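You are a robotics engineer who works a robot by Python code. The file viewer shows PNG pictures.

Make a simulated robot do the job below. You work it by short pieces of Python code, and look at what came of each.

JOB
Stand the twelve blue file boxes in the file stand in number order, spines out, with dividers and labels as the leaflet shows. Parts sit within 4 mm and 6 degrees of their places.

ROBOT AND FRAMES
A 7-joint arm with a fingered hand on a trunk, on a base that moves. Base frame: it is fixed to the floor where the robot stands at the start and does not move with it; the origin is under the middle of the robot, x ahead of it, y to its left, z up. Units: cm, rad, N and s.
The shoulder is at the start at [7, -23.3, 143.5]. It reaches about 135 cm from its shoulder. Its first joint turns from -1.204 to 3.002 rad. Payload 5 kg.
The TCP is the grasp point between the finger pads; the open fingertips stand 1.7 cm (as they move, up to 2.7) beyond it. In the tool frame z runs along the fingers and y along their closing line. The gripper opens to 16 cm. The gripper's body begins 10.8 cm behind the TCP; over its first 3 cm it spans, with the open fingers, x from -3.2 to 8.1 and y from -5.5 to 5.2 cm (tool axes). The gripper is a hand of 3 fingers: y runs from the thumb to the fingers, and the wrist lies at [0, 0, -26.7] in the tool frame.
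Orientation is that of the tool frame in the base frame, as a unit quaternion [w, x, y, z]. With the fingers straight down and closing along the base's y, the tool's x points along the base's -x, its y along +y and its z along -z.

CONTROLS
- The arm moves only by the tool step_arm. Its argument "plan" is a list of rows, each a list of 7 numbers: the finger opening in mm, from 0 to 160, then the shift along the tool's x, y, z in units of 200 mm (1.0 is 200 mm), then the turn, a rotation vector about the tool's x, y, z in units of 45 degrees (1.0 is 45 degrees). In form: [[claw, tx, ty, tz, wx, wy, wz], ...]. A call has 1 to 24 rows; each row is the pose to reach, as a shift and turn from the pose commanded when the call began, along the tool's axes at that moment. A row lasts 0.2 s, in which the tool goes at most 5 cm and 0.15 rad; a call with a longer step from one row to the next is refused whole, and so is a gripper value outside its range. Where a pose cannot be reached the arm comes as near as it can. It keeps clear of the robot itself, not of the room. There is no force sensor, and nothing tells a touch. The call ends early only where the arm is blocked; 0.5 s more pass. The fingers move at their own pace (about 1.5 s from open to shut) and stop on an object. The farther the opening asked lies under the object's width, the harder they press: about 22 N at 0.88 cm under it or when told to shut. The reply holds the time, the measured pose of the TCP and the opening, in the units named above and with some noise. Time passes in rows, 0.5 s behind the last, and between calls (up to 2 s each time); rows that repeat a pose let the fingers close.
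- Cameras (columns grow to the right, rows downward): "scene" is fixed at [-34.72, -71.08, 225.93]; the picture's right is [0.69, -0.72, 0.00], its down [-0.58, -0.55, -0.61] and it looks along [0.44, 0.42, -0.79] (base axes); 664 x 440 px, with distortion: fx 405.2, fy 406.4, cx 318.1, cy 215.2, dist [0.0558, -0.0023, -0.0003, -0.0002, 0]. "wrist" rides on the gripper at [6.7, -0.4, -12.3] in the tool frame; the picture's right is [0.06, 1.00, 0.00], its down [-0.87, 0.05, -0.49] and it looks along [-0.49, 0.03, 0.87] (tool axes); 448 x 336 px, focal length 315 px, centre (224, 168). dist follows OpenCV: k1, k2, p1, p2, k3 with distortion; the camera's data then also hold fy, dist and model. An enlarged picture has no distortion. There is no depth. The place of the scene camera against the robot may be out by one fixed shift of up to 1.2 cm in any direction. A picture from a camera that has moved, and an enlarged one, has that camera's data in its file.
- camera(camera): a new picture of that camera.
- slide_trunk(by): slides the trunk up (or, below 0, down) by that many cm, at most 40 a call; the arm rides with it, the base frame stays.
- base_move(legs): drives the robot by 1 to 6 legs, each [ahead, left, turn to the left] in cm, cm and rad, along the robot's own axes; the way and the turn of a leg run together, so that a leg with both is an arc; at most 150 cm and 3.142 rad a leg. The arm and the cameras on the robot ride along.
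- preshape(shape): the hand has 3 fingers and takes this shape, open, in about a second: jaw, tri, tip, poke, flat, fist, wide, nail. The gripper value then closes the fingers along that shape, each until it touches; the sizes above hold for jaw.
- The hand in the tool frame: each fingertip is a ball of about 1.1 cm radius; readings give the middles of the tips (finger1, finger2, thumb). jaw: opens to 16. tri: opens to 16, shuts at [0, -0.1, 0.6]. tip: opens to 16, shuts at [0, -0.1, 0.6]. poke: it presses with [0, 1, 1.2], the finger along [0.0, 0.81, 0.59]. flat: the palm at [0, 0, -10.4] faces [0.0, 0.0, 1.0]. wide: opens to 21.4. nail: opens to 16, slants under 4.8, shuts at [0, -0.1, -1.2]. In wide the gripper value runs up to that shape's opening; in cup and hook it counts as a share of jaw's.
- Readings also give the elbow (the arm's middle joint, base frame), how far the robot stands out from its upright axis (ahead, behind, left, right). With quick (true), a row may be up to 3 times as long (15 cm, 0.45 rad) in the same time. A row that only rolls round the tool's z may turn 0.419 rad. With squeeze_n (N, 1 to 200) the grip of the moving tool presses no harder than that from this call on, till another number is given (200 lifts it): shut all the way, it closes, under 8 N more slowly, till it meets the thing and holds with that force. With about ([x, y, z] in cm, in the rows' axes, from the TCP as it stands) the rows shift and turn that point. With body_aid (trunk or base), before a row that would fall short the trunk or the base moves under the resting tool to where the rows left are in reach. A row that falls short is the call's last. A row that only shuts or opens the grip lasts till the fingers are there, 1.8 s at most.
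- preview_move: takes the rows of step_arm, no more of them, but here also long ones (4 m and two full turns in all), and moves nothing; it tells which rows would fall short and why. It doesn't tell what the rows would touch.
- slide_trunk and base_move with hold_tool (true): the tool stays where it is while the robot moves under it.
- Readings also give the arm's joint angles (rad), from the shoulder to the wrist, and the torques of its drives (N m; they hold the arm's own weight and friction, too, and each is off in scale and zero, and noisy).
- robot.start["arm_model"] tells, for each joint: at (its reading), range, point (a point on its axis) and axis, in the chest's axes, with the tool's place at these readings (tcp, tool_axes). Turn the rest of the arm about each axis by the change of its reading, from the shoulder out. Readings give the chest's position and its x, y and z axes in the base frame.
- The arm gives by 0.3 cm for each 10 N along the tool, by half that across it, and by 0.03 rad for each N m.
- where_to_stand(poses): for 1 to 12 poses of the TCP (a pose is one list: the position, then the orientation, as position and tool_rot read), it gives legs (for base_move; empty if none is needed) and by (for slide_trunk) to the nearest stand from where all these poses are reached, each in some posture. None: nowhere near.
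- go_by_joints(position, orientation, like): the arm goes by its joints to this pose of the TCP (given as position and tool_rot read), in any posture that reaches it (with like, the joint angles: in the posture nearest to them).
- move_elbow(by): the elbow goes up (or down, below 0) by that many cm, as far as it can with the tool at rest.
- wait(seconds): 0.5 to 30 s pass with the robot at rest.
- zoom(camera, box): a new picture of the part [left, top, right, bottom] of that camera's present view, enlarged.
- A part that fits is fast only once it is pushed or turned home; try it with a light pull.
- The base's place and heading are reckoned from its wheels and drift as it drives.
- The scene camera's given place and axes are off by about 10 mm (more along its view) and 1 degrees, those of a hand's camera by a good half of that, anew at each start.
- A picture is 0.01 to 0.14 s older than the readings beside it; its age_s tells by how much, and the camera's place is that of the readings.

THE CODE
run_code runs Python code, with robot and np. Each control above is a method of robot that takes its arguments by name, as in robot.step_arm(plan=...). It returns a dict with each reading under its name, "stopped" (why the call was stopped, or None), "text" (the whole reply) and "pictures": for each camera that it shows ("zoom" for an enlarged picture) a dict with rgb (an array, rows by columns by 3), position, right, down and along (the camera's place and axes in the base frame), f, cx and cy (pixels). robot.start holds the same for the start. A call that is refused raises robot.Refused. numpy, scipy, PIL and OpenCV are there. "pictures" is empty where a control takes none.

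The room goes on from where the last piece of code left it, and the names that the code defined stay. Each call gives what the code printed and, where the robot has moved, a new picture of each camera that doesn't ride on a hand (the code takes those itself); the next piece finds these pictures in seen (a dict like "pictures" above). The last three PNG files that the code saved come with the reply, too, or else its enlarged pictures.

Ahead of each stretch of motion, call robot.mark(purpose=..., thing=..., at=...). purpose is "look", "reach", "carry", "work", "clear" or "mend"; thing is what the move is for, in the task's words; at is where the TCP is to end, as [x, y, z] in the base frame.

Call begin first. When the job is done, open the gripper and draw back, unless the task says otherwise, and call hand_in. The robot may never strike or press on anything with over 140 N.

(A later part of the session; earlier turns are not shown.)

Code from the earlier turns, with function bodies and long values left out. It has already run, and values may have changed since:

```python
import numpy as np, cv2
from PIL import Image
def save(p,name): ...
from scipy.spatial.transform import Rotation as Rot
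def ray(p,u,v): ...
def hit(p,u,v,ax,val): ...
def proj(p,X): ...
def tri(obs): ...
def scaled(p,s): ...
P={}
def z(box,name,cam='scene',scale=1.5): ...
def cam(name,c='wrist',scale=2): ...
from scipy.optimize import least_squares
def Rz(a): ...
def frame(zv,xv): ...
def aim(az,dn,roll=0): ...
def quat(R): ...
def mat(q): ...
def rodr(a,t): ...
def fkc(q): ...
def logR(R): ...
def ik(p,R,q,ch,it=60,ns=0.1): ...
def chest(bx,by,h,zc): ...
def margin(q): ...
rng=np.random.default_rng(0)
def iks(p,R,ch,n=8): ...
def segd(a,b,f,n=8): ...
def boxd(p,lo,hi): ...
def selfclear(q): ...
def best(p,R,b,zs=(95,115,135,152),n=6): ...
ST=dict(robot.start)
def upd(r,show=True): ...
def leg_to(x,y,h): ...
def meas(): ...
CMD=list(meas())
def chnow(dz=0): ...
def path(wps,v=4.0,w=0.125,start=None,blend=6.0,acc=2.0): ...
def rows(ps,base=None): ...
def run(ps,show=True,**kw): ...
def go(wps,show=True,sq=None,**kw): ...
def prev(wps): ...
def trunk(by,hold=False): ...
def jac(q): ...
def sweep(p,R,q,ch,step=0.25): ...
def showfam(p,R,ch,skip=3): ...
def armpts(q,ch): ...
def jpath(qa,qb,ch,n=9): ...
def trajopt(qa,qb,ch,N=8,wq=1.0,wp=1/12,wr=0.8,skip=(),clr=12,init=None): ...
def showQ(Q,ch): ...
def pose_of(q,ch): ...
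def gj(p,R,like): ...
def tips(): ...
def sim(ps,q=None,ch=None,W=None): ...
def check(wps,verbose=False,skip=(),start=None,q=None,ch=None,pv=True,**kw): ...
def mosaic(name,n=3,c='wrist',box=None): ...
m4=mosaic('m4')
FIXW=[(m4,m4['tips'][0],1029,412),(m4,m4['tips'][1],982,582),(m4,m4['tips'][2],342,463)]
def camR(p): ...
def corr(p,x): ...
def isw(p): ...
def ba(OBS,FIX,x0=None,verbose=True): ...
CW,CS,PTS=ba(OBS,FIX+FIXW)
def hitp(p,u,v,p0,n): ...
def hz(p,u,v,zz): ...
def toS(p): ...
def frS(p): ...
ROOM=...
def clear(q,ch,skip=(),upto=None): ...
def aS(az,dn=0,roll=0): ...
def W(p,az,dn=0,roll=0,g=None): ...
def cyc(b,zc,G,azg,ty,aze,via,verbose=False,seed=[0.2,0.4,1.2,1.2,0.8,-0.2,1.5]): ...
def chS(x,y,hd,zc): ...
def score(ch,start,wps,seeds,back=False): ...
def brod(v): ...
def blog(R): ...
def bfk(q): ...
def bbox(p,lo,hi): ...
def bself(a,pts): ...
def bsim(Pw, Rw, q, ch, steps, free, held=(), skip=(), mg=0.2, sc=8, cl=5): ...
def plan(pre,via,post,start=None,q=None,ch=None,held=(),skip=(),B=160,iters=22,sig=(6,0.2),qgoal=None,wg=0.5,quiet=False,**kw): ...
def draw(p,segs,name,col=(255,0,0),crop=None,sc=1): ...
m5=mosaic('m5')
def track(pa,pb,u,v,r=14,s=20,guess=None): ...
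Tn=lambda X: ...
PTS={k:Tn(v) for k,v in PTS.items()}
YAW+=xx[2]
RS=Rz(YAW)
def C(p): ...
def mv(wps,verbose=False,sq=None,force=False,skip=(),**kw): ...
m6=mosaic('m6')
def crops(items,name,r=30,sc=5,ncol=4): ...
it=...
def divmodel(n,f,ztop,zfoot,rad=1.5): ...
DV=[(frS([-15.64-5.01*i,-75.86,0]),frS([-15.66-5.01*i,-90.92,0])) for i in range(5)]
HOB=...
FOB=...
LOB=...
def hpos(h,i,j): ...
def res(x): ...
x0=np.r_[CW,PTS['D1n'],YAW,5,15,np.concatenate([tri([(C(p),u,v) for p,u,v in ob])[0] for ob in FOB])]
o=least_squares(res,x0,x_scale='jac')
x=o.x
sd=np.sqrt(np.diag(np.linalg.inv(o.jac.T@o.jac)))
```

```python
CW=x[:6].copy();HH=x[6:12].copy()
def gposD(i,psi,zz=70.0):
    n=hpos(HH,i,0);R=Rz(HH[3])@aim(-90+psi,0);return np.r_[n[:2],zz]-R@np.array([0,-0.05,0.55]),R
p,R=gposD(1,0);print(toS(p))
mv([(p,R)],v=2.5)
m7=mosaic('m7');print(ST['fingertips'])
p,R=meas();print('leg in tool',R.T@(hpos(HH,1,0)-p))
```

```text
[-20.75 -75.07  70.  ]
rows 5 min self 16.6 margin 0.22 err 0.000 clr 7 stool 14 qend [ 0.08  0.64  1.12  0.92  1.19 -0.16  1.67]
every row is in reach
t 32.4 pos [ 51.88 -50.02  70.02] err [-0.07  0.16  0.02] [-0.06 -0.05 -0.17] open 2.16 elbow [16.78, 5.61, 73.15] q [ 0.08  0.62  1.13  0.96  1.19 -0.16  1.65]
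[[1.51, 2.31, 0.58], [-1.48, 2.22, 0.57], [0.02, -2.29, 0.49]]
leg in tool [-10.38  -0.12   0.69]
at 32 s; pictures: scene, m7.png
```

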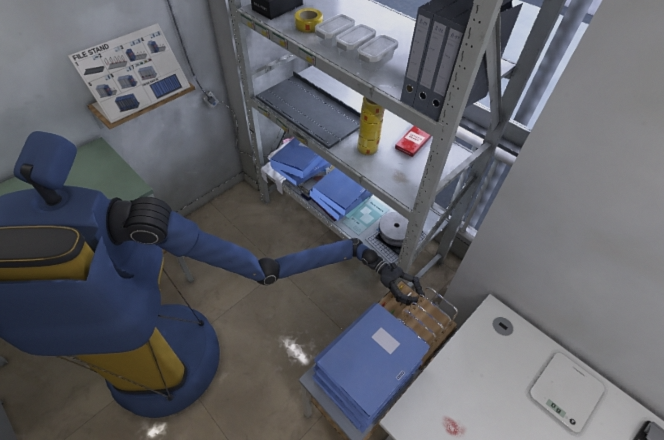

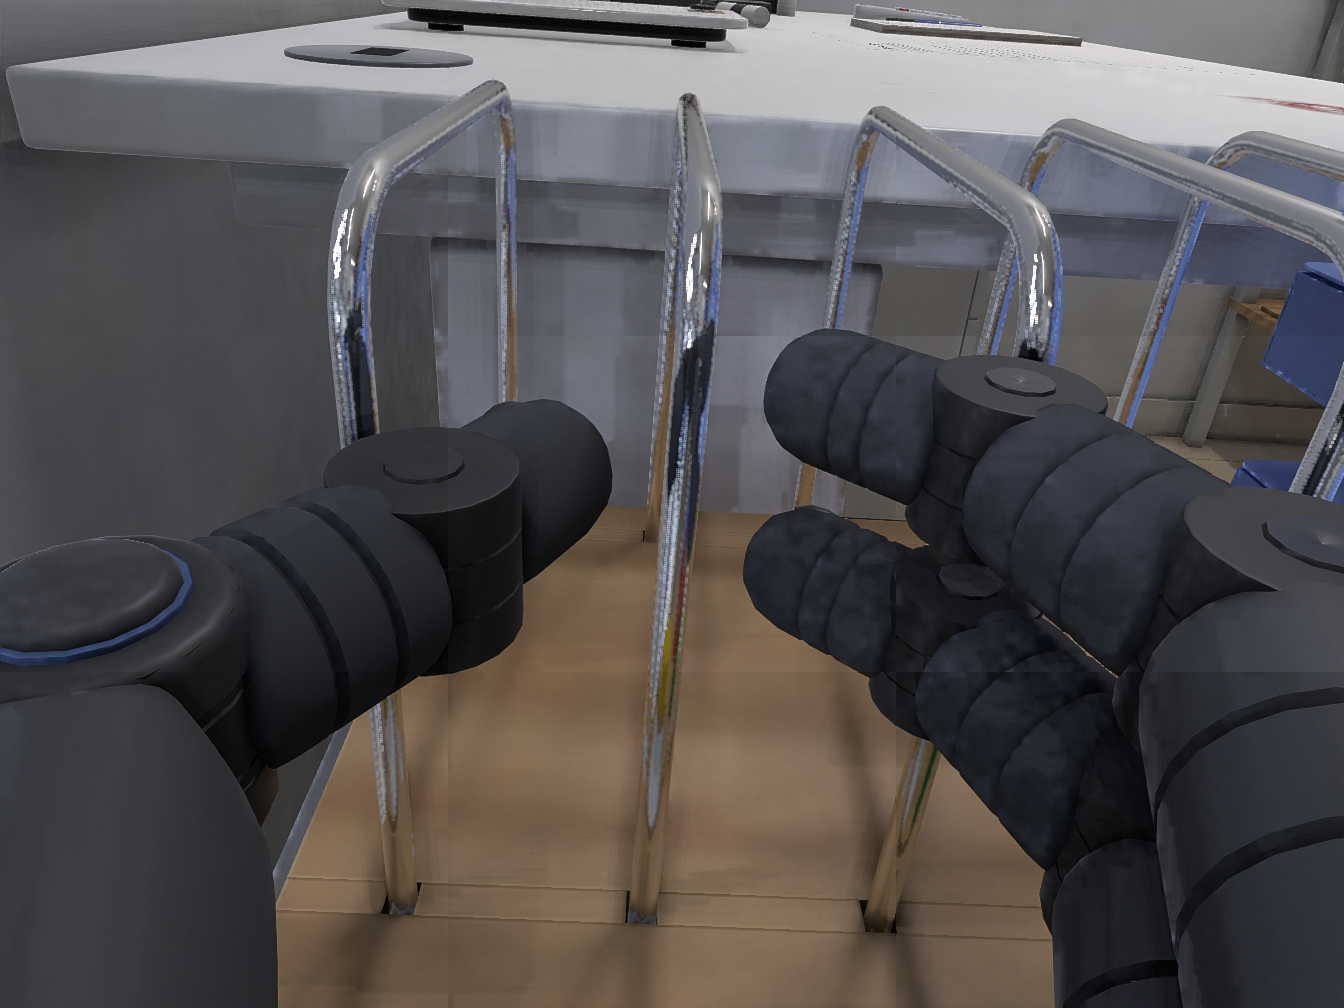

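```python
def grip(g,sq=None,n=1):
    return run([(CMD[0],CMD[1],float(g))]*n,**({'squeeze_n':sq} if sq else {}))
def rel(d,**kw): return go([(CMD[0]+np.array(d,float),CMD[1])],**kw)
pg=CMD[0]+CMD[1][:,2]*0.15
run([(pg,CMD[1],22.),(pg,CMD[1],0.),(pg,CMD[1],0.),(pg,CMD[1],0.),(pg,CMD[1],0.)])
print(ST['fingertips'],ST['joint torques']);m8=mosaic('m8')
robot.mark(purpose='carry',thing='divider, to the second pair of holes from the left',at=list(map(float,frS([7.4,39.5,103]))))
rel([0,0,3.5],v=1.0)
print(ST['fingertips'],ST['joint torques']);m9=mosaic('m9');z([385,255,465,345],'a')
```

```text
t 34.3 pos [ 51.84 -50.23  70.05] err [-0.1   0.1   0.05] [-0.06 -0.05 -0.05] open 0.17 elbow [16.9, 5.88, 72.95] q [ 0.08  0.62  1.13  0.96  1.19 -0.16  1.65]
[[1.43, 1.23, 0.61], [-1.41, 1.1, 0.6], [-0.02, -1.06, 0.43]] [6.87, 45.36, 0.63, 17.22, 0.48, 1.66, 0.05]
t 36.0 pos [ 51.88 -50.28  73.44] err [-0.06  0.05 -0.06] [-0.   -0.11 -0.22] open 0.17 elbow [16.37, 5.06, 73.18] q [ 0.07  0.62  1.14  1.04  1.2  -0.19  1.58]
[[1.43, 1.23, 0.61], [-1.41, 1.1, 0.6], [-0.02, -1.06, 0.43]] [6.53, 47.42, -0.41, 17.62, 0.1, 1.87, -0.01]
at 36 s; pictures: scene, m8.png, m9.png, a.png
```

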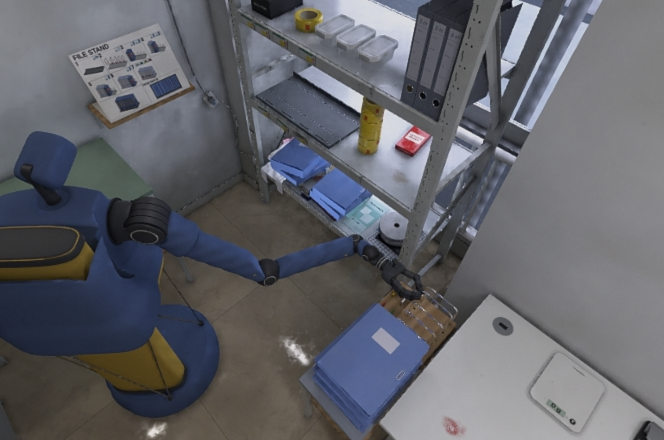

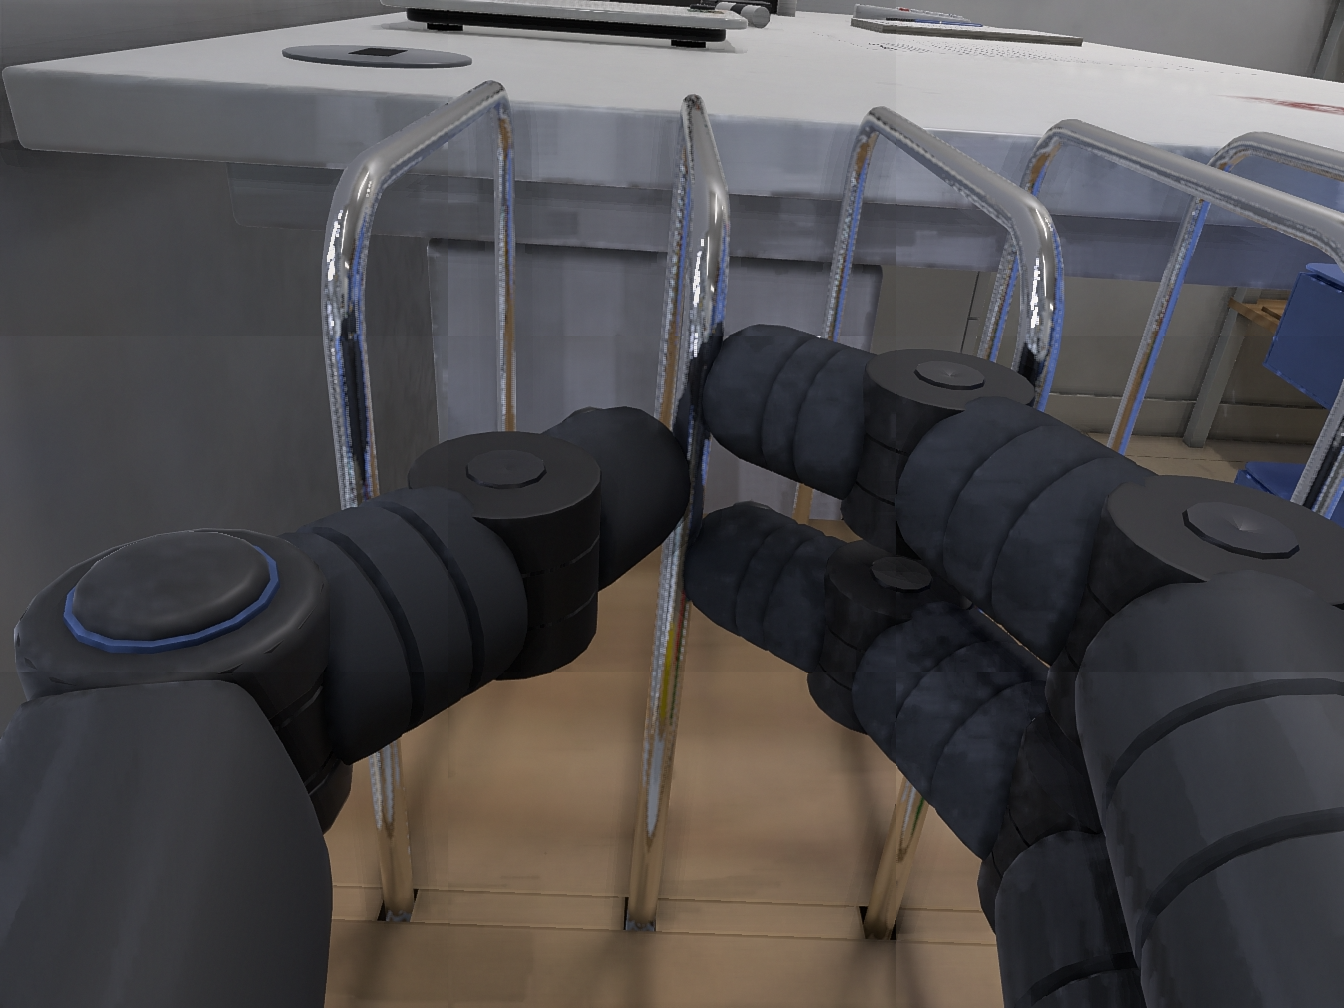

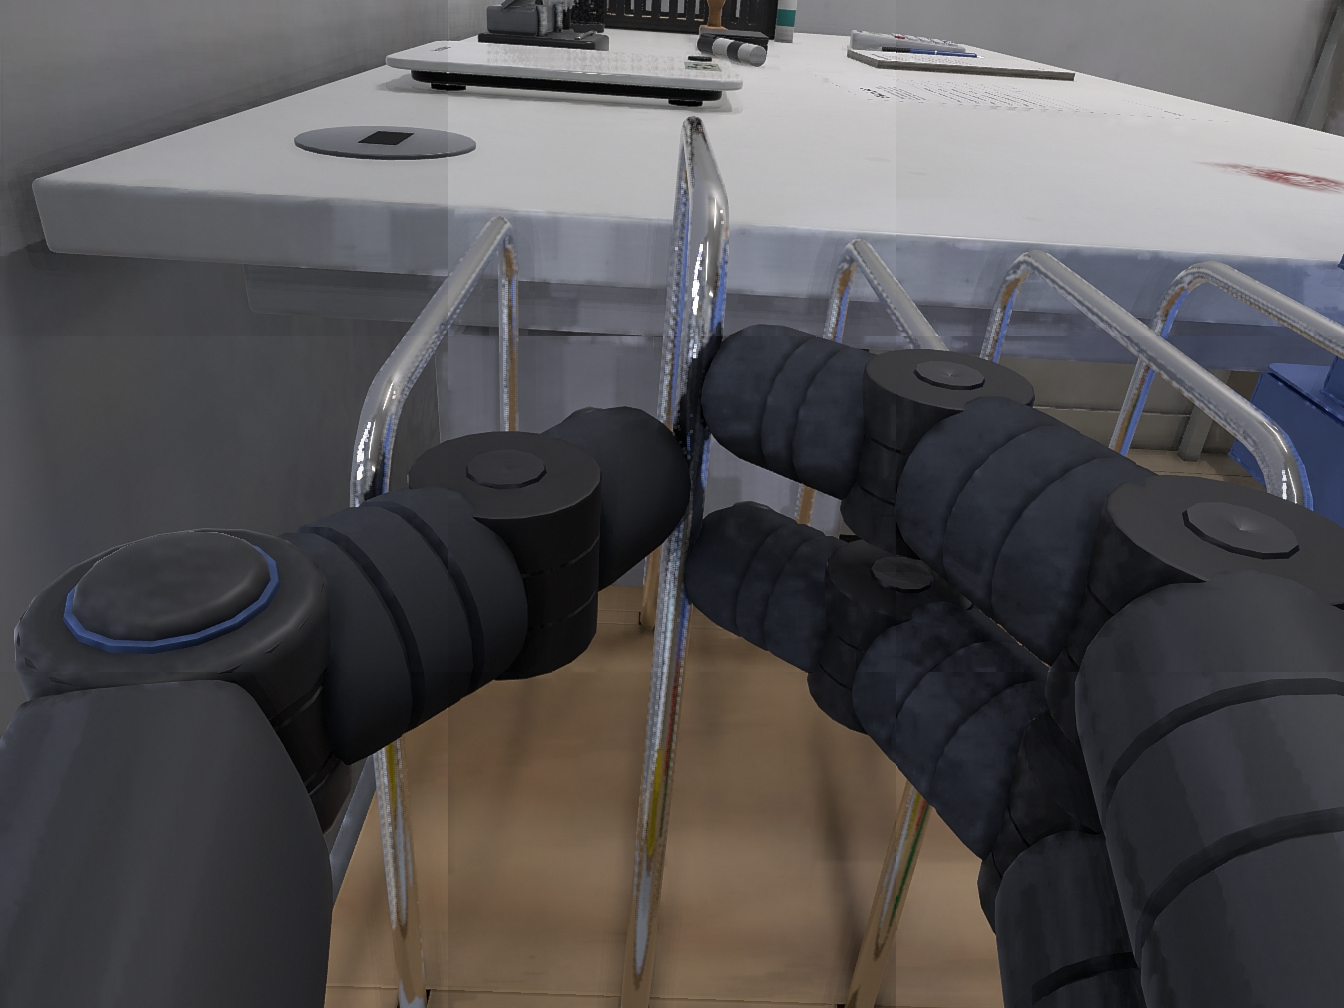

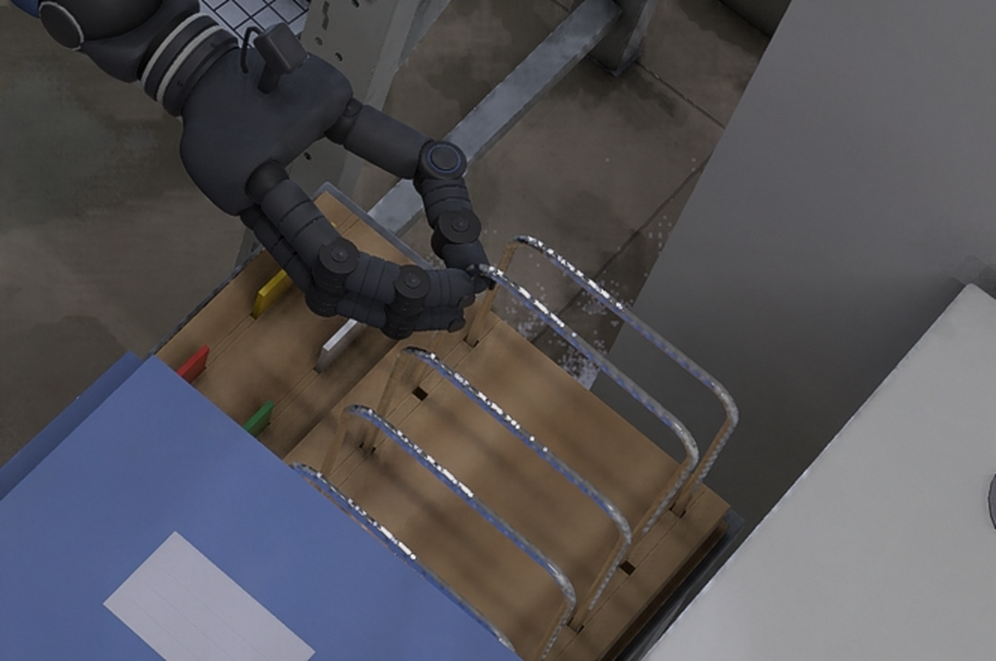

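```python
a=z([190,170,260,225],'a','wrist',2);b=z([405,295,455,340],'b');c=z([195,20,265,75],'c','wrist',2)
print(c['f'],c['cx'],c['cy'])
```

```text
3846.6 375.1 1808.7
at 36 s; pictures: a.png, b.png, c.png
```

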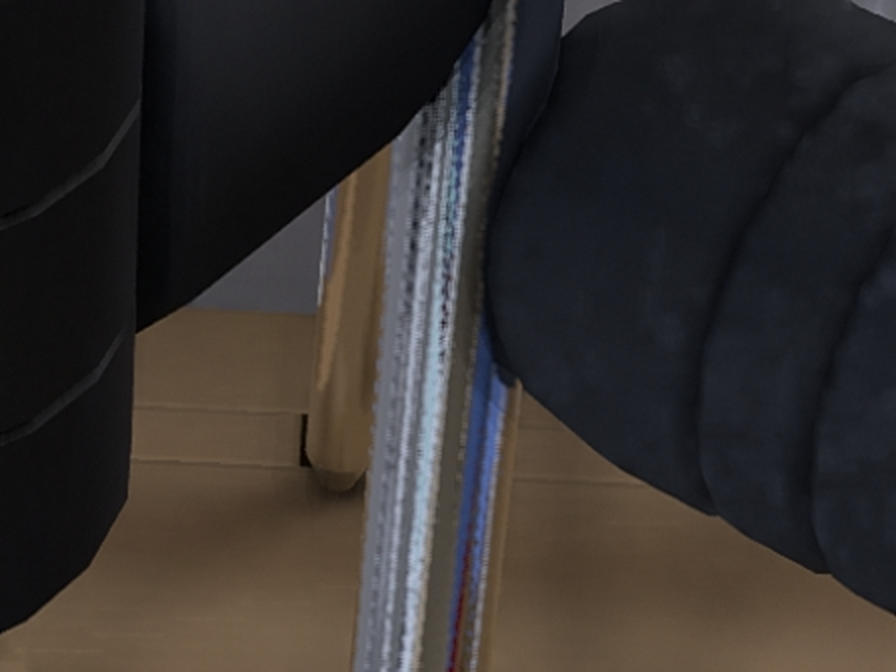

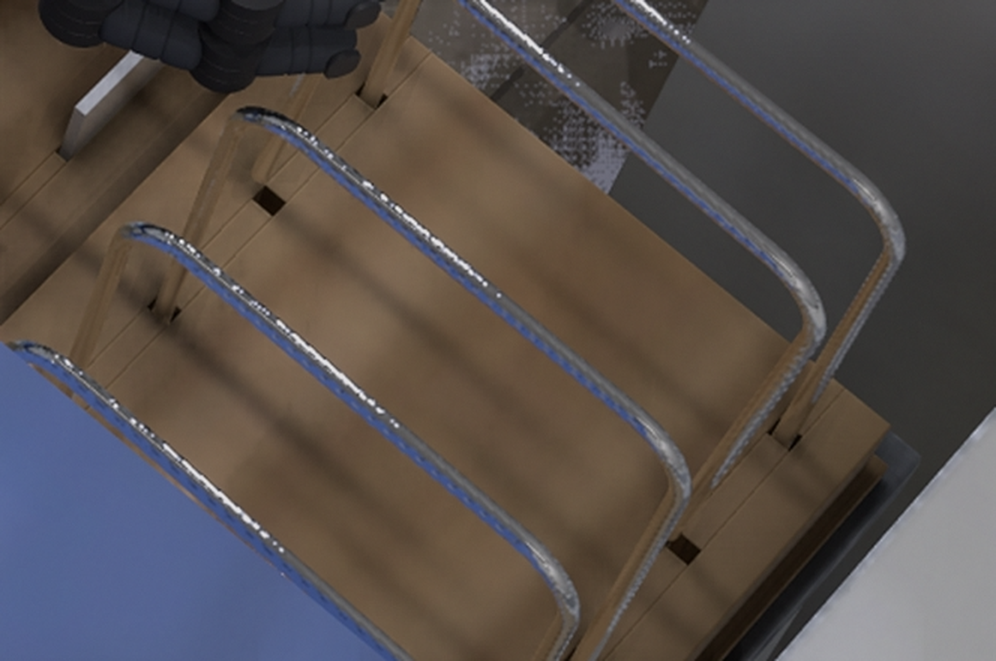

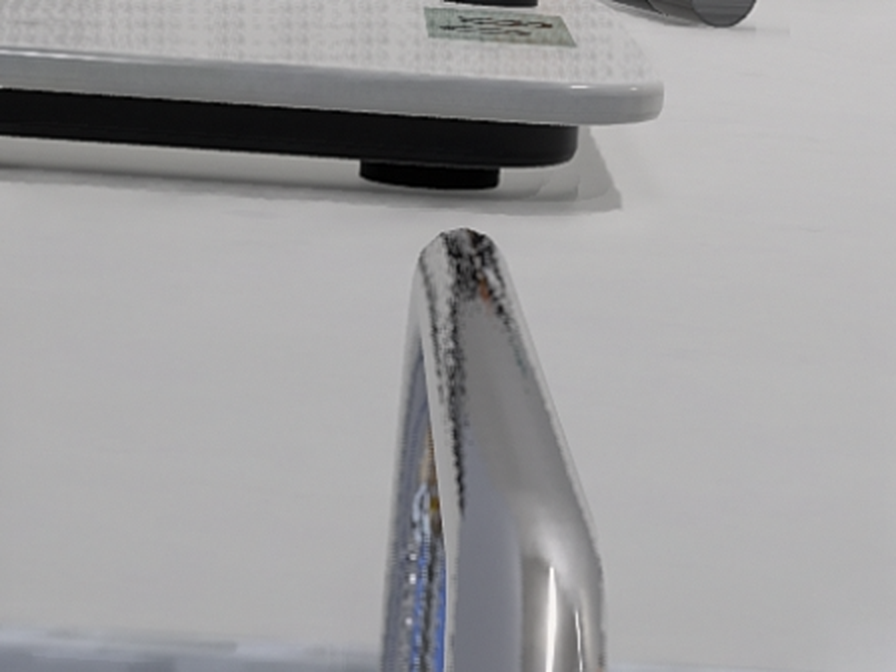

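```python
from scipy.ndimage import map_coordinates, gaussian_filter
from scipy.optimize import minimize
def wire(top,foot,rad,L=15.0,ds=0.2):
    # local: x up, z toward far leg, origin on the near leg
    a=[(x,0) for x in np.arange(foot,top-rad,ds)]+[(top-rad+rad*np.sin(t),rad-rad*np.cos(t)) for t in np.linspace(0,np.pi/2,int(rad*1.57/ds)+2)[:-1]]
    a+=[(top,zz) for zz in np.arange(rad,L-rad,ds)]+[(top-rad+rad*np.cos(t),L-rad+rad*np.sin(t)) for t in np.linspace(0,np.pi/2,int(rad*1.57/ds)+2)[:-1]]+[(x,L) for x in np.arange(top-rad,foot,-ds)]
    a=np.array(a);return np.stack([a[:,0],0*a[:,0],a[:,1]],1)
def sil(pc,X,r=0.3):
    T=np.gradient(X,axis=0);N=np.cross(T,X-pc['position']);N/=np.linalg.norm(N,axis=1)[:,None]+1e-9
    a=proj(pc,X+r*N);b=proj(pc,X-r*N);n=a-b;n/=np.linalg.norm(n,axis=1)[:,None]+1e-9
    return np.vstack([a,b]),np.vstack([n,-n])
def grads(p,s=1.2):
    k='g%.1f'%s
    if k not in p:
        im=p['rgb'].astype(np.float32);p[k]=([gaussian_filter(im[...,c],s,order=(0,1)) for c in range(3)],[gaussian_filter(im[...,c],s,order=(1,0)) for c in range(3)])
    return p[k]
def escore(p,uv,n,s=1.2,cap=5.0,mask=None,wt=None):
    gx,gy=grads(p,s);co=[uv[:,1],uv[:,0]]
    g=np.sqrt(sum((map_coordinates(gx[c],co,order=1)*n[:,0]+map_coordinates(gy[c],co,order=1)*n[:,1])**2 for c in range(3))/3)
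    g=cap*np.tanh(g/cap)
    if mask is not None:g=g*map_coordinates(mask,co,order=0)
    if wt is not None:g=g*wt
    return g.sum()/len(g)
def cem(f,x0,sd,it=25,B=60):
    mu=np.array(x0,float);sd=np.array(sd,float);bx=(f(mu),mu)
    for k in range(it):
        X=mu+sd*rng.standard_normal((B,len(mu)));X[0]=bx[1];c=np.array([f(v) for v in X]);o=np.argsort(c)[:B//6]
        if c[o[0]]<=bx[0]:bx=(c[o[0]],X[o[0]])
        sd=0.6*sd+0.4*np.sqrt(((X[o]-mu)**2).mean(0));mu=X[o].mean(0)
    return bx[1],bx[0]
def drawuv(p,uvs,name,crop=None,sc=1.5,col=(255,0,0)):
    im=cv2.resize(np.ascontiguousarray(p['rgb']),None,fx=sc,fy=sc,interpolation=cv2.INTER_CUBIC)
    for u,v in uvs:
        if abs(u)<5000 and abs(v)<5000:cv2.circle(im,(int(((u+.5)*sc-.5)*16),int(((v+.5)*sc-.5)*16)),16,col,-1,cv2.LINE_AA,4)
    if crop: im=im[int(crop[1]*sc):int(crop[3]*sc),int(crop[0]*sc):int(crop[2]*sc)]
    Image.fromarray(im).save(name+'.png')
RD=Rz(HH[3])@aim(-90,0)
def seated(x,i): 
    return hpos(HH,i,0)+wire(x[0],0.5,x[1])@(RD@rodr(np.array([0,0,1.]),x[2])).T+RD[:,2]*x[3]
f=lambda x:-sum(escore(p,*sil(C(p),seated(x,i))) for p in(m6,m7) for i in(0,2,3))
xs,c=cem(f,[14.3,2,0,0],[.15,.3,.005,.05],15,40);print(xs,c)
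drawuv(m7,np.vstack([sil(C(m7),seated(xs,i))[0] for i in range(4)]),'a',crop=(300,60,1344,520),sc=1.3)
p,R=meas();X=hitp(P['a'],335,490,p+R[:,2]*15.0,R[:,2]);print('far tip',toS(X),R.T@(X-p))
print('leg rel',[R.T@(hitp(P['b'],u,v,p,R[:,1])-p) for u,v in[(259,180)]])
```

```text
[14.21  2.17  0.    0.03] -14.094373133412432
far tip [-21.89 -90.17  60.53] [-12.9    1.08  15.  ]
leg rel [array([-12.89,  -0.  ,   0.21])]
at 36 s; pictures: a.png
```

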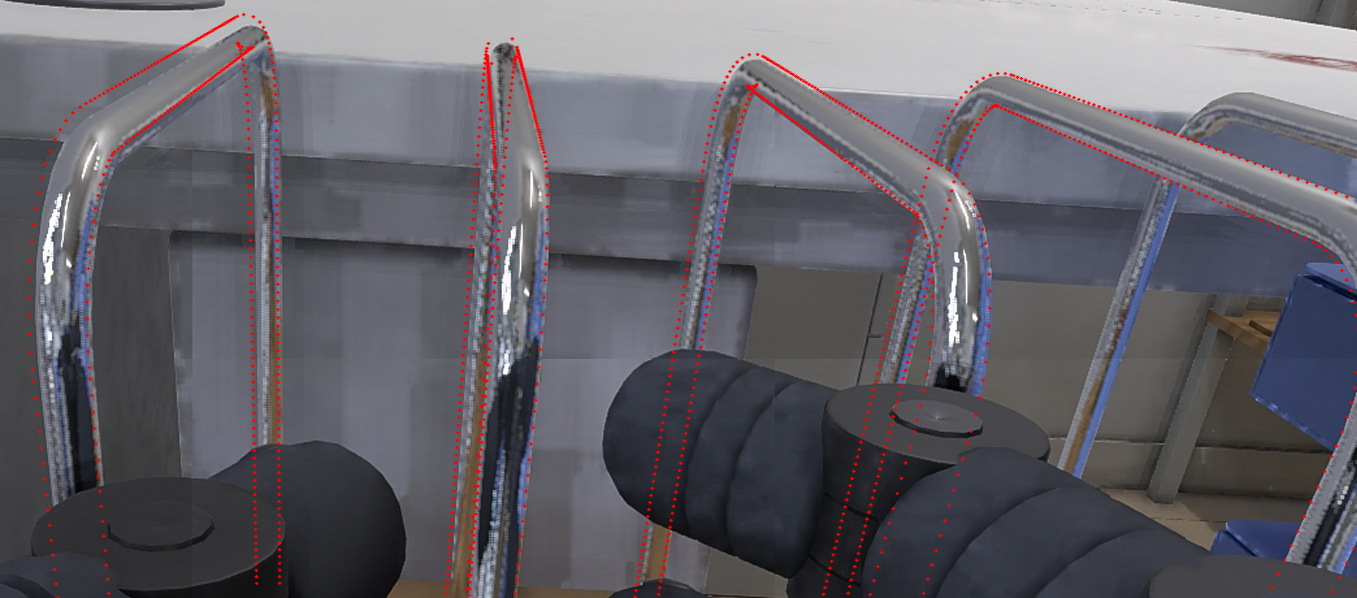

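```python
def z(box,name,cam='scene',scale=1.5):
    r=robot.zoom(camera=cam,box=[float(b) for b in box]); p=scaled(r['pictures']['zoom'],scale);p.update(cam=cam,tcp=meas())
    save(p,name+'.png'); P[name]=p; return p
def cam(name,c='wrist',scale=2):
    p=scaled(robot.camera(camera=c)['pictures'][c],scale);p.update(cam=c,tcp=meas()); save(p,name+'.png'); P[name]=p; return p
P['a']['cam']='wrist';ftip=z([190,170,260,225],'ftip','wrist',2)
# iterative edge fit: search the strongest edge along each normal, then least squares
def find_edges(p,uv,n,rng_=5,s=1.0,thr=2.5,mask=None):
    gx,gy=grads(p,s);t=np.arange(-rng_,rng_+.01,0.5);Q=uv[:,None]+t[None,:,None]*n[:,None];co=[Q[...,1],Q[...,0]]
    g=np.sqrt(sum((map_coordinates(gx[c],co,order=1)*n[:,0,None]+map_coordinates(gy[c],co,order=1)*n[:,1,None])**2 for c in range(3))/3)
    g=np.minimum(g,12)*np.exp(-0.5*(t/rng_)**2)*(1+0.02*t);k=g.argmax(1);ok=(g.max(1)>thr)&(k>0)&(k<len(t)-1)
    if mask is not None:ok&=map_coordinates(mask,[uv[:,1],uv[:,0]],order=0)>0
    return uv+t[k][:,None]*n,ok
def fmask(polys,shape=(1008,1344)):
    m=np.ones(shape,np.uint8)
    for pl_ in polys:cv2.fillPoly(m,[np.array(pl_,np.int32)],0)
    return m
M22=fmask([[(0,525),(200,520),(320,440),(470,410),(560,390),(620,450),(615,520),(530,600),(520,660),(400,700),(290,780),(285,1008),(0,1008)],[(755,400),(790,335),(850,320),(1100,360),(1344,480),(1344,1008),(1040,1008),(1035,870),(920,740),(735,590),(750,520),(800,495)]])
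HOB2=HOB+[(m7,0,0,401.7,898.5),(m7,1,0,642,907.5),(m7,2,0,879,916)]
crops([(m7,401.7,898.5),(m7,642,907.5),(m7,879,916),(m8,641,914)],'b',r=25)
def sil2(pc,X,r): return sil(pc,X,r)
NW=len(wire(14.2,0.5,2.0))
def wireN(top,foot,rad,L=15.0):
    t=np.linspace(0,np.pi/2,14)[:-1]
    a=[(x,0) for x in np.linspace(foot,top-rad,50)[:-1]]+[(top-rad+rad*np.sin(s),rad-rad*np.cos(s)) for s in t]+[(top,zz) for zz in np.linspace(rad,L-rad,40)[:-1]]+[(top-rad+rad*np.cos(s),L-rad+rad*np.sin(s)) for s in t]+[(x,L) for x in np.linspace(top-rad,foot,40)]
    a=np.array(a);return np.stack([a[:,0],0*a[:,0],a[:,1]],1)
def model(x,p,i):
    h=x[6:12];Rd=Rz(h[3])@aim(-90,0)@rodr(np.array([0,0,1.]),x[15+i])
    return sil(corr(p,x[:6]),hpos(h,i,0)+wireN(x[12],0.6,x[13],h[5])@Rd.T,x[14])
x=np.r_[CW,HH,14.15,2.0,0.29,np.zeros(4),np.concatenate([tri([(C(p),u,v) for p,u,v in ob])[0] for ob in FOB])]
for it,rg in enumerate((8,5,3,3)):
    E={(k,i):(find_edges(p,*model(x,p,i),rg,mask=M22),model(x,p,i)[1]) for k,p in enumerate((m6,m7)) for i in (0,2,3)}
    def res(x):
        cw=x[:6];h=x[6:12];F=x[19:].reshape(-1,3);r=[]
        for p,i,j,u,v in HOB2:r+=list(proj(corr(p,cw),hpos(h,i,j))[0]-[u,v])
        for X,ob in zip(F,FOB):
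            for p,u,v in ob:r+=list(proj(corr(p,cw),X)[0]-[u,v])
        for p,Xi,u,v in FIXW:r+=list((proj(corr(p,cw),Xi)[0]-[u,v])/6)
        r+=list((F[:4,2]-F[:4,2].mean())/0.03)+list(cw/np.array([.35,.35,.5,.007,.007,.007]))+[(h[4]-5)/0.01,(h[5]-15)/0.02]+list(x[15:19]/0.004)
        out=[np.array(r)]
        for (k,i),((e,ok),n) in E.items():
            d=((model(x,(m6,m7)[k],i)[0]-e)*n).sum(1)[ok];out.append(0.35*np.sign(d)*np.sqrt(2*(np.sqrt(1+d*d)-1)))
        return np.concatenate(out)
    o=least_squares(res,x,x_scale='jac',max_nfev=8);x=o.x
print(o.fun[:44].round(1));print(x[:3],np.degrees(x[3:6]),toS(x[6:9]),np.degrees(x[9]),x[10:15],np.degrees(x[15:19]))
drawuv(m7,np.vstack([model(x,m7,i)[0] for i in range(4)]),'a',crop=(300,60,1344,520),sc=1.3)
XC=x.copy()
```

```text
[ 1.4 -0.2  1.3  0.4  0.9  0.9  0.3 -0.1 -0.4 -0.3 -0.5  0.5 -0.3  1.8  0.6  0.4  0.3 -0.2  0.2 -1.2  0.4 -0.8 -0.4 -0.1  0.3  0.2 -0.4 -0.3 -0.3  0.2  0.5
 -0.1  0.6  0.4 -0.7 -0.8  0.2  0.4 -0.1 -0.6  0.7  0.8 -0.8 -1.2]
[-0.31 -0.17 -0.2 ] [-0.15  0.46 -0.15] [-15.68 -75.72  59.64] -5.048497595567428 [ 5.   14.98 14.21  2.12  0.28] [ 0.54 -0.    0.45  0.39]
at 36 s; pictures: ftip.png, b.png, a.png
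```

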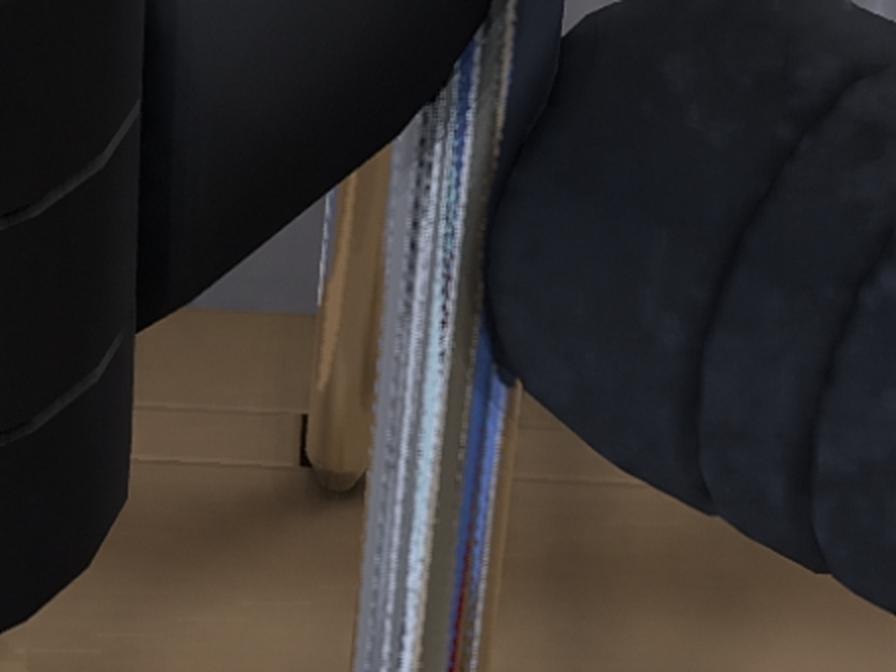

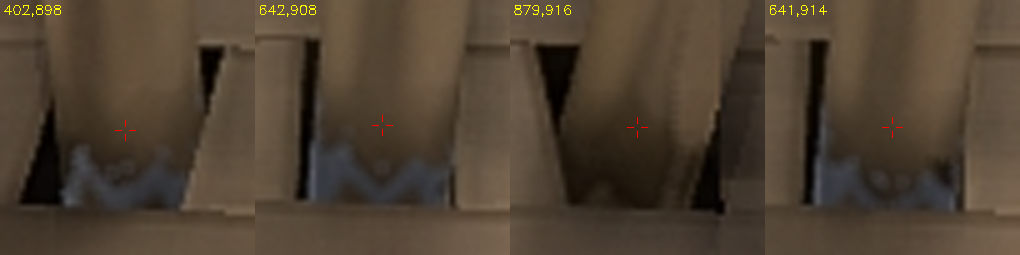

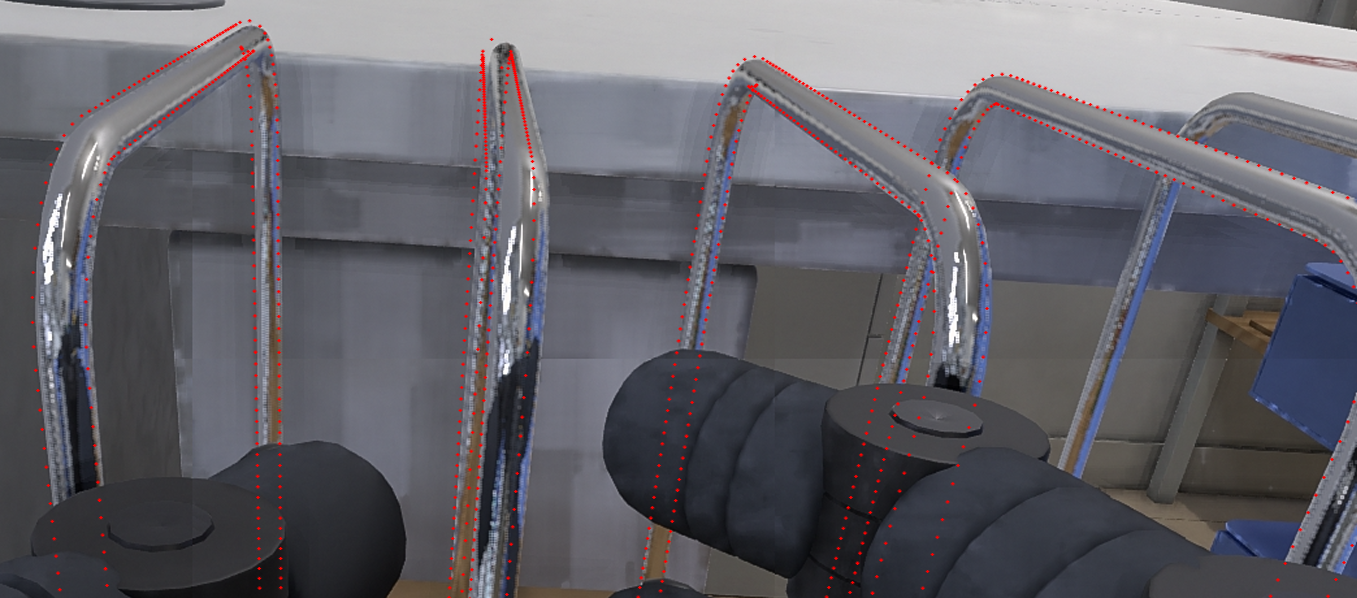

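```python
CW=XC[:6].copy();HH=XC[6:12].copy()
M0=fmask([[(0,515),(200,518),(290,515),(405,440),(540,420),(570,398),(650,400),(698,450),(695,520),(605,600),(600,660),(480,700),(360,780),(335,1008),(0,1008)],[(697,390),(725,330),(790,315),(1030,350),(1344,470),(1344,1008),(985,1008),(975,860),(850,735),(680,600),(680,530),(740,495),(740,460)]])
def ptool(p):
    """camera of picture p in the tool frame (fixed)"""
    q=dict(p);q.update(position=np.array([6.7,-0.4,-12.3])*0+CT[0],right=CT[1][:,0],down=CT[1][:,1],along=CT[1][:,2]);return corr(q,CW)
ms=[m4,m5,m6,m7,m8,m9]
cps=np.array([p['tcp'][1].T@(p['position']-p['tcp'][0]) for p in ms]);crs=Rot.from_matrix([p['tcp'][1].T@camR(p) for p in ms])
print(cps,np.degrees((crs*crs.mean().inv()).as_rotvec()))
CT=(cps.mean(0),crs.mean().as_matrix())
def tool_of(p):
    """tool pose that belongs to the picture (less noisy than the reading)"""
    U,_,Vt=np.linalg.svd(camR(p));R=U@Vt@CT[1].T;return np.array(p['position'])-R@CT[0],R
def dpose(x):  # x: y,z of near leg at the fingers, top height, yaw, sag, lean
    R=rodr(np.array([0,0,1.]),x[5])@rodr(np.array([0,1.,0]),-x[4])@rodr(np.array([1.,0,0]),x[3]);return np.array([0,x[0],x[1]]),R
DH=16.3
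def dpts(x):
    t,R=dpose(x);return t+wireN(x[2],x[2]-DH+0.5,2.12)@R.T
def fitdiv(p,x0,sd=(0.06,0.03,0.04,0.02,0.012,0.01),prior=(0.2,0.05,0.08,1,1,1),name='a',xp=None):
    pc=ptool(p);xp=np.array(x0 if xp is None else xp,float)
    def f(x,s):
        return -escore(p,*sil(pc,dpts(x),0.29),s=s,mask=M0)+0.03*(((x-xp)/prior)**2).sum()
    x,c=cem(lambda x:f(x,2.0),x0,sd,14,70);x,c=cem(lambda x:f(x,1.2),x,np.array(sd)*0.3,14,50)
    t,R=dpose(x);print('y %.2f z %.2f top %.2f'%tuple(x[:3]),'yaw/sag/lean',np.degrees(x[3:]),'score %.2f'%c,'feet',t+R@[x[2]-DH,0,0],t+R@[x[2]-DH,0,15])
    uv=sil(pc,dpts(x),0.29)[0];lo=max(0,int(uv[:,0].min())-60);hi=min(1344,int(uv[:,0].max())+60)
    drawuv(p,uv,name,crop=(lo,40,hi,1008),sc=1.3);return x
p,R=tool_of(m8);print('hole in tool',R.T@(hitp(m8,641,914,[0,0,HH[2]],[0,0,1])-p),'top',HH[2]+14.21-p[2])
x8=fitdiv(m8,[0.05,0.55,3.8,0,0,0],name='a');x9=fitdiv(m9,np.r_[x8[:4],0.04,x8[5]],name='b')
p,R=tool_of(ftip);t,Rr=dpose(x9);X=hitp(ftip,337,488,p+R@(t+Rr@[-12,0,15]),R@Rr[:,2]);print('far tip local',Rr.T@(R.T@(X-p)-t),'z',X[2])
```

```text
[[  6.6   -0.41 -12.14]
 [  6.64  -0.36 -12.29]
 [  6.56  -0.39 -12.29]
 [  6.52  -0.42 -12.19]
 [  6.6   -0.47 -12.28]
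 [  6.63  -0.36 -12.23]] [[ 0.06 -0.07 -0.12]
 [ 0.14 -0.02 -0.02]
 [-0.09  0.04 -0.03]
 [-0.04  0.    0.13]
 [-0.15  0.06  0.06]
 [ 0.08 -0.01 -0.03]]
hole in tool [-10.43  -0.12   0.65] top 3.780934340581652
y -0.01 z 0.57 top 3.79 yaw/sag/lean [-1.8   1.72 -0.34] score -2.88 feet [-12.5    0.07   0.19] [-12.95   0.54  15.18]
y -0.01 z 0.58 top 3.78 yaw/sag/lean [-2.06  4.78  0.38] score -3.28 feet [-12.48  -0.09  -0.46] [-13.73   0.44  14.47]
far tip local [-12.32  -0.49  15.  ] z 59.945441217600774
at 36 s; pictures: a.png, b.png
```

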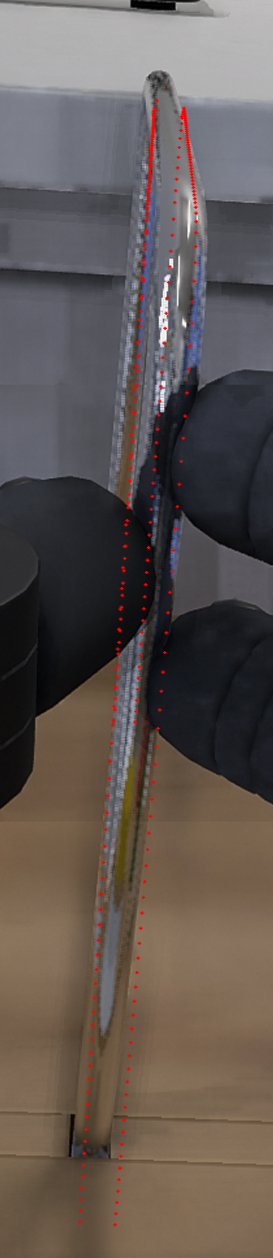

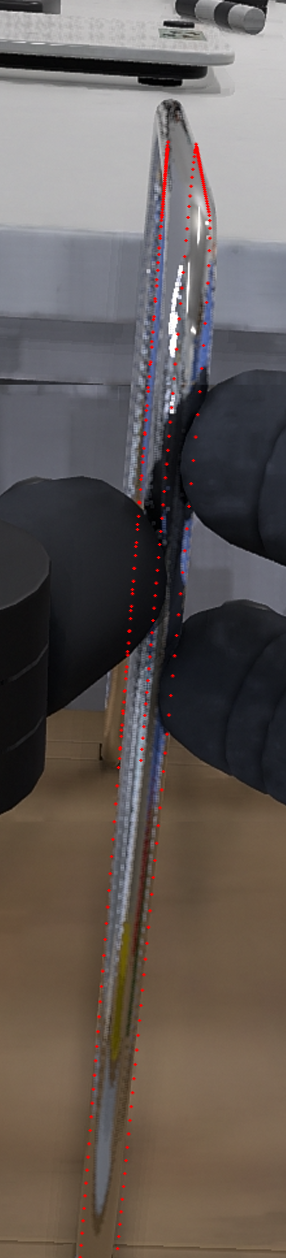

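```python
def snap(p,u,v,n,r=3):
    n=np.array(n,float);n/=np.linalg.norm(n);tt=np.array([-n[1],n[0]]);gx,gy=grads(p,1.0);t=np.arange(-r,r+.01,0.25)
    w=np.arange(-3,4) if abs(n[0])>0.7 else np.array([-1,0,1])
    Q=np.array([u,v])+t[:,None,None]*n+w[None,:,None]*tt;co=[Q[...,1],Q[...,0]]
    g=np.sqrt(sum((map_coordinates(gx[c],co,order=1)*n[0]+map_coordinates(gy[c],co,order=1)*n[1]).mean(1)**2 for c in range(3)))
    return np.array([u,v])+t[(g*np.exp(-0.5*(t/(1.5*r))**2)).argmax()]*n
DH=16.2
def fitman(p,pts,x0,name='a',dosnap=True,prior=(0.3,0.04,0.03,1,1,1)):
    # pts: (kind,u,v): nL nR fL fR = near/far leg left/right edge; ap = highest point of the far corner; tip = far foot
    pc=ptool(p);Q=[]
    for k,u,v in pts:
        Q.append((k,)+tuple(snap(p,u,v,(0,1) if k=='ap' else (1,0)) if dosnap and k!='tip' else (u,v)))
    def res(x):
        t,R=dpose(x);r=[]
        for k,u,v in Q:
            if k=='tip': r+=list((proj(pc,t+R@[x[2]-DH,0,15])[0]-[u,v])*[1,0.3]);continue
            if k=='ap':
                X=t+wireN(x[2],-10,2.12)[85:125]@R.T;uv=proj(pc,X);d=(X-pc['position'])@pc['along'];vv=uv[:,1]-0.29*pc['f']/d*np.sqrt(1+((uv[:,1]-pc['cy'])/pc['f'])**2)
                w=np.exp(-(vv-vv.min())/0.3);r+=[(w@vv)/w.sum()-v,0.3*((w@uv[:,0])/w.sum()-u)];continue
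            o,d=ray(pc,u,v);a=t+R@[0,0,15*(k[0]=='f')];n=np.cross(R[:,0],d);n/=np.linalg.norm(n)
            s=(o-a)@n*np.sign(n[1]);r.append((s-0.29*(1 if k[1]=='R' else -1))*pc['f']/np.linalg.norm(a-o))
        return np.r_[r,(x-np.array(x0))/prior]
    o=least_squares(res,x0);x=o.x;t,R=dpose(x)
    print('y %.2f z %.2f top %.2f'%tuple(x[:3]),'yaw/sag/lean',np.degrees(x[3:]),'feet',t+R@[x[2]-DH,0,0],t+R@[x[2]-DH,0,15],'res',o.fun[:-6].round(1))
    uv=sil(pc,dpts(x),0.29)[0];lo=max(0,int(uv[:,0].min())-60);hi=min(1344,int(uv[:,0].max())+60)
    drawuv(p,uv[::2],name,crop=(lo,40,hi,1008),sc=1.3);return x
x8=fitman(m8,[('ap',692,95),('nR',723,310),('nL',629,880),('nR',657,880),('nL',643,740),('nR',673,740),('fL',668,250),('fL',658,390)],[0,0.6,3.78,0,0,0],'a')
x9=fitman(m9,[('ap',693,117),('nR',723,310),('nL',622,980),('nR',650,980),('nL',641,760),('nR',671,760),('fL',672,250),('fL',660,390),('fL',642,610)],[0,0.6,3.78,0,0,0],'b')
p,R=tool_of(ftip);t,Rr=dpose(x9);X=hitp(ftip,337,488,p+R@(t+Rr@[-12,0,15]),R@Rr[:,2]);print('far tip local',Rr.T@(R.T@(X-p)-t),'z',X[2])
```

```text
y 0.03 z 0.60 top 3.78 yaw/sag/lean [-0.14 -0.09  0.84] feet [-12.42  -0.15   0.62] [-12.39  -0.11  15.62] res [ 0.  -0.1 -0.  -0.2  0.2 -0.1  0.2 -0.1  0. ]
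y 0.04 z 0.61 top 3.78 yaw/sag/lean [-0.74  2.23  0.86] feet [-12.41  -0.15   0.13] [-12.99   0.04  15.11] res [ 0.1  0.6  0.1 -0.   2.1  2.4 -4.5  1.3  1.1 -2.2]
far tip local [-13.38  -0.05  15.  ] z 59.51393662236195
at 36 s; pictures: a.png, b.png
```

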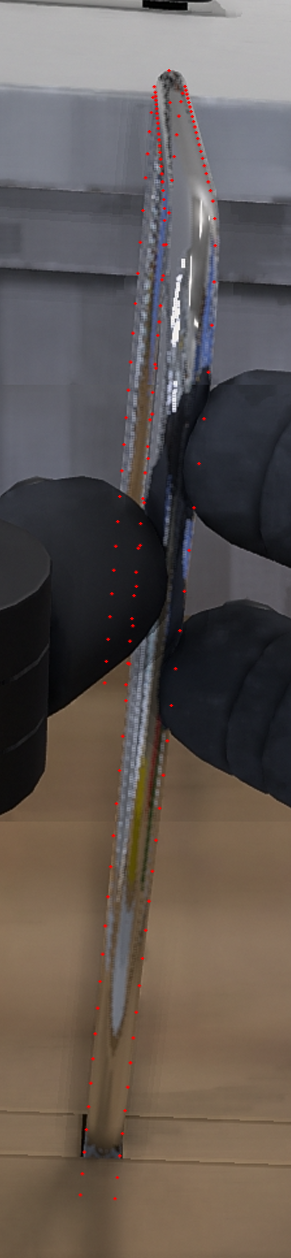

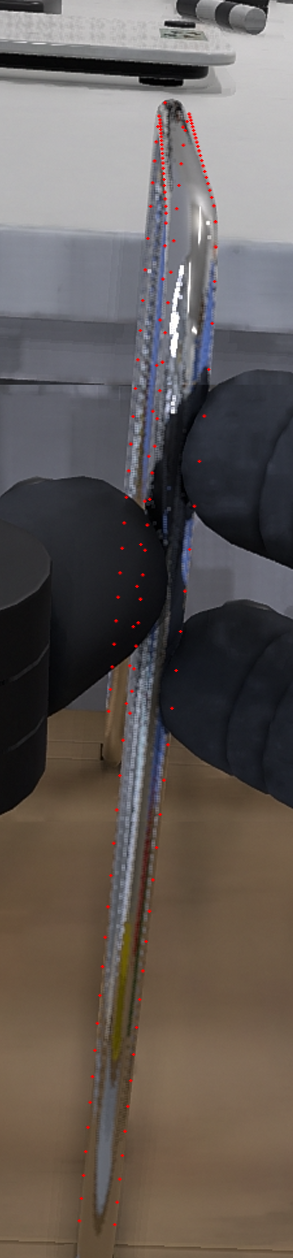

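```python
DH=17.0
ROOM['divs']=([-36.2,-91.5,59],[-15,-75.2,74.3])
DIVH=[([-13.4,0,0.2],0.5),([-13.9,0,15.2],0.5),([3,0,15.5],0.5),([-5,0,15.5],0.5)]
wps,qe,c=plan([W([-20.7,-74,77],-90),W([-20.7,-66,91],-90)],[W([-21,-42,103],-55),W([-18,-10,110],-25),W([-14,20,112],-5)],[W([-7,37,112],0)],held=DIVH,cl=3)
for w in wps:print(toS(w[0]),(RS.T@w[1])[:,2],(RS.T@w[1])[:,0])
ps,qe,ok=check(wps,True,v=3.5,w=0.11)
```

```text
cost 2.5 margin 0.09 self 8.8 clr 3.1 err 0.0 qend [ 0.67  0.17 -0.01  1.84  1.08 -0.71  0.87]
[-20.7 -74.   77. ] [ 0. -1.  0.] [0. 0. 1.]
[-20.7 -66.   91. ] [ 0. -1.  0.] [0. 0. 1.]
[-19.42 -43.35 101.17] [ 0.59 -0.78  0.23] [-0.14  0.18  0.97]
[-15.58 -17.42 107.98] [ 0.78 -0.57  0.27] [-0.22  0.15  0.96]
[ -9.44  15.74 110.19] [ 0.96 -0.23  0.15] [-0.14  0.03  0.99]
[ -7.  37. 112.] [ 1. -0.  0.] [0. 0. 1.]
0 [ 52. -50.  74.] [ 0.08  0.64  1.13  1.02  1.2  -0.19  1.58] e 0.00 self 17.5 elb [17.  5. 74.] clr 11 stool 14
3 [ 52. -46.  83.] [ 0.09  0.63  1.09  1.23  1.28 -0.26  1.38] e 0.00 self 17.3 elb [17.  6. 73.] clr 12 postR 14
6 [ 53. -40.  91.] [ 0.09  0.6   1.02  1.45  1.34 -0.31  1.2 ] e 0.00 self 16.9 elb [17.  7. 72.] clr 14 mid 12
9 [ 54. -31.  96.] [ 0.    0.52  0.95  1.73  1.26 -0.39  1.15] e 0.00 self 15.3 elb [11.  7. 69.] clr 18 mid 14
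12 [ 56. -22. 100.] [-0.1   0.46  0.87  1.95  1.14 -0.45  1.19] e 0.00 self 14.1 elb [ 6.  6. 67.] clr 22 mid 14
15 [ 58. -12. 103.] [-0.1   0.44  0.77  2.07  1.1  -0.47  1.17] e 0.00 self 13.7 elb [ 5.  7. 67.] clr 24 mid 14
18 [ 60.  -3. 105.] [-0.01  0.44  0.63  2.13  1.12 -0.47  1.08] e 0.00 self 13.4 elb [ 8. 11. 66.] clr 24 mid 14
21 [ 62.   7. 108.] [ 0.09  0.42  0.49  2.16  1.13 -0.47  1.  ] e 0.00 self 13.0 elb [11. 15. 66.] clr 25 mid 14
24 [ 65.  17. 109.] [ 0.2   0.39  0.36  2.16  1.13 -0.5   0.94] e 0.00 self 12.2 elb [14. 21. 67.] clr 25 mid 14
27 [ 68.  27. 109.] [ 0.31  0.35  0.24  2.12  1.13 -0.53  0.9 ] e 0.00 self 11.1 elb [17. 27. 68.] clr 25 mid 14
30 [ 70.  37. 110.] [ 0.42  0.3   0.15  2.06  1.11 -0.57  0.89] e 0.00 self 10.2 elb [19. 33. 69.] clr 24 mid 14
33 [ 73.  47. 111.] [ 0.53  0.24  0.07  1.98  1.1  -0.62  0.87] e 0.00 self 9.4 elb [21. 39. 71.] clr 25 mid 14
36 [ 75.  57. 112.] [ 0.64  0.18  0.01  1.88  1.08 -0.69  0.86] e 0.00 self 8.8 elb [22. 45. 74.] clr 24 green 7
38 [ 75.  60. 112.] [ 0.67  0.16 -0.    1.84  1.07 -0.71  0.87] e 0.00 self 8.7 elb [22. 47. 75.] clr 23 green 7
rows 39 min self 8.7 margin 0.13 err 0.000 clr 11 stool 14 qend [ 0.67  0.16 -0.    1.84  1.07 -0.71  0.87]
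every row is in reach
at 36 s; pictures: scene
```

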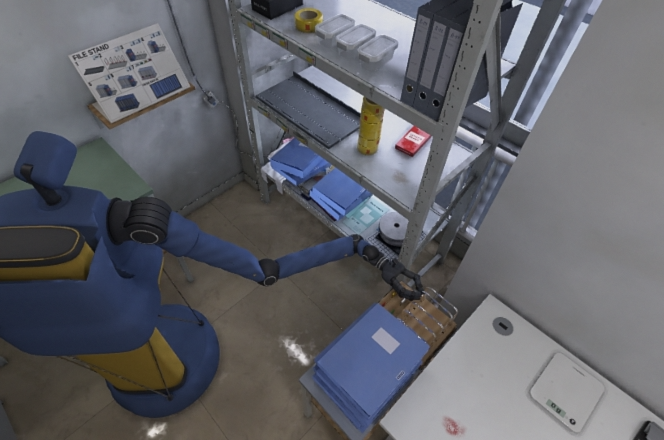

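```python
run(ps)
m10=mosaic('m10');print(ST['fingertips']);s10=z([250,50,380,160],'s10')
```

```text
t 45.3 pos [ 74.99  60.2  111.76] err [-0.34 -0.08 -0.24] [-0.1  -0.4   0.34] open 0.01 elbow [17.42, 53.39, 75.41] q [ 0.68  0.01  0.14  1.88  0.94 -0.63  0.77]
[[1.58, 0.52, 0.37], [-1.53, 0.59, 0.39], [-0.06, -0.29, 0.09]]
at 45 s; pictures: scene, m10.png, s10.png
```

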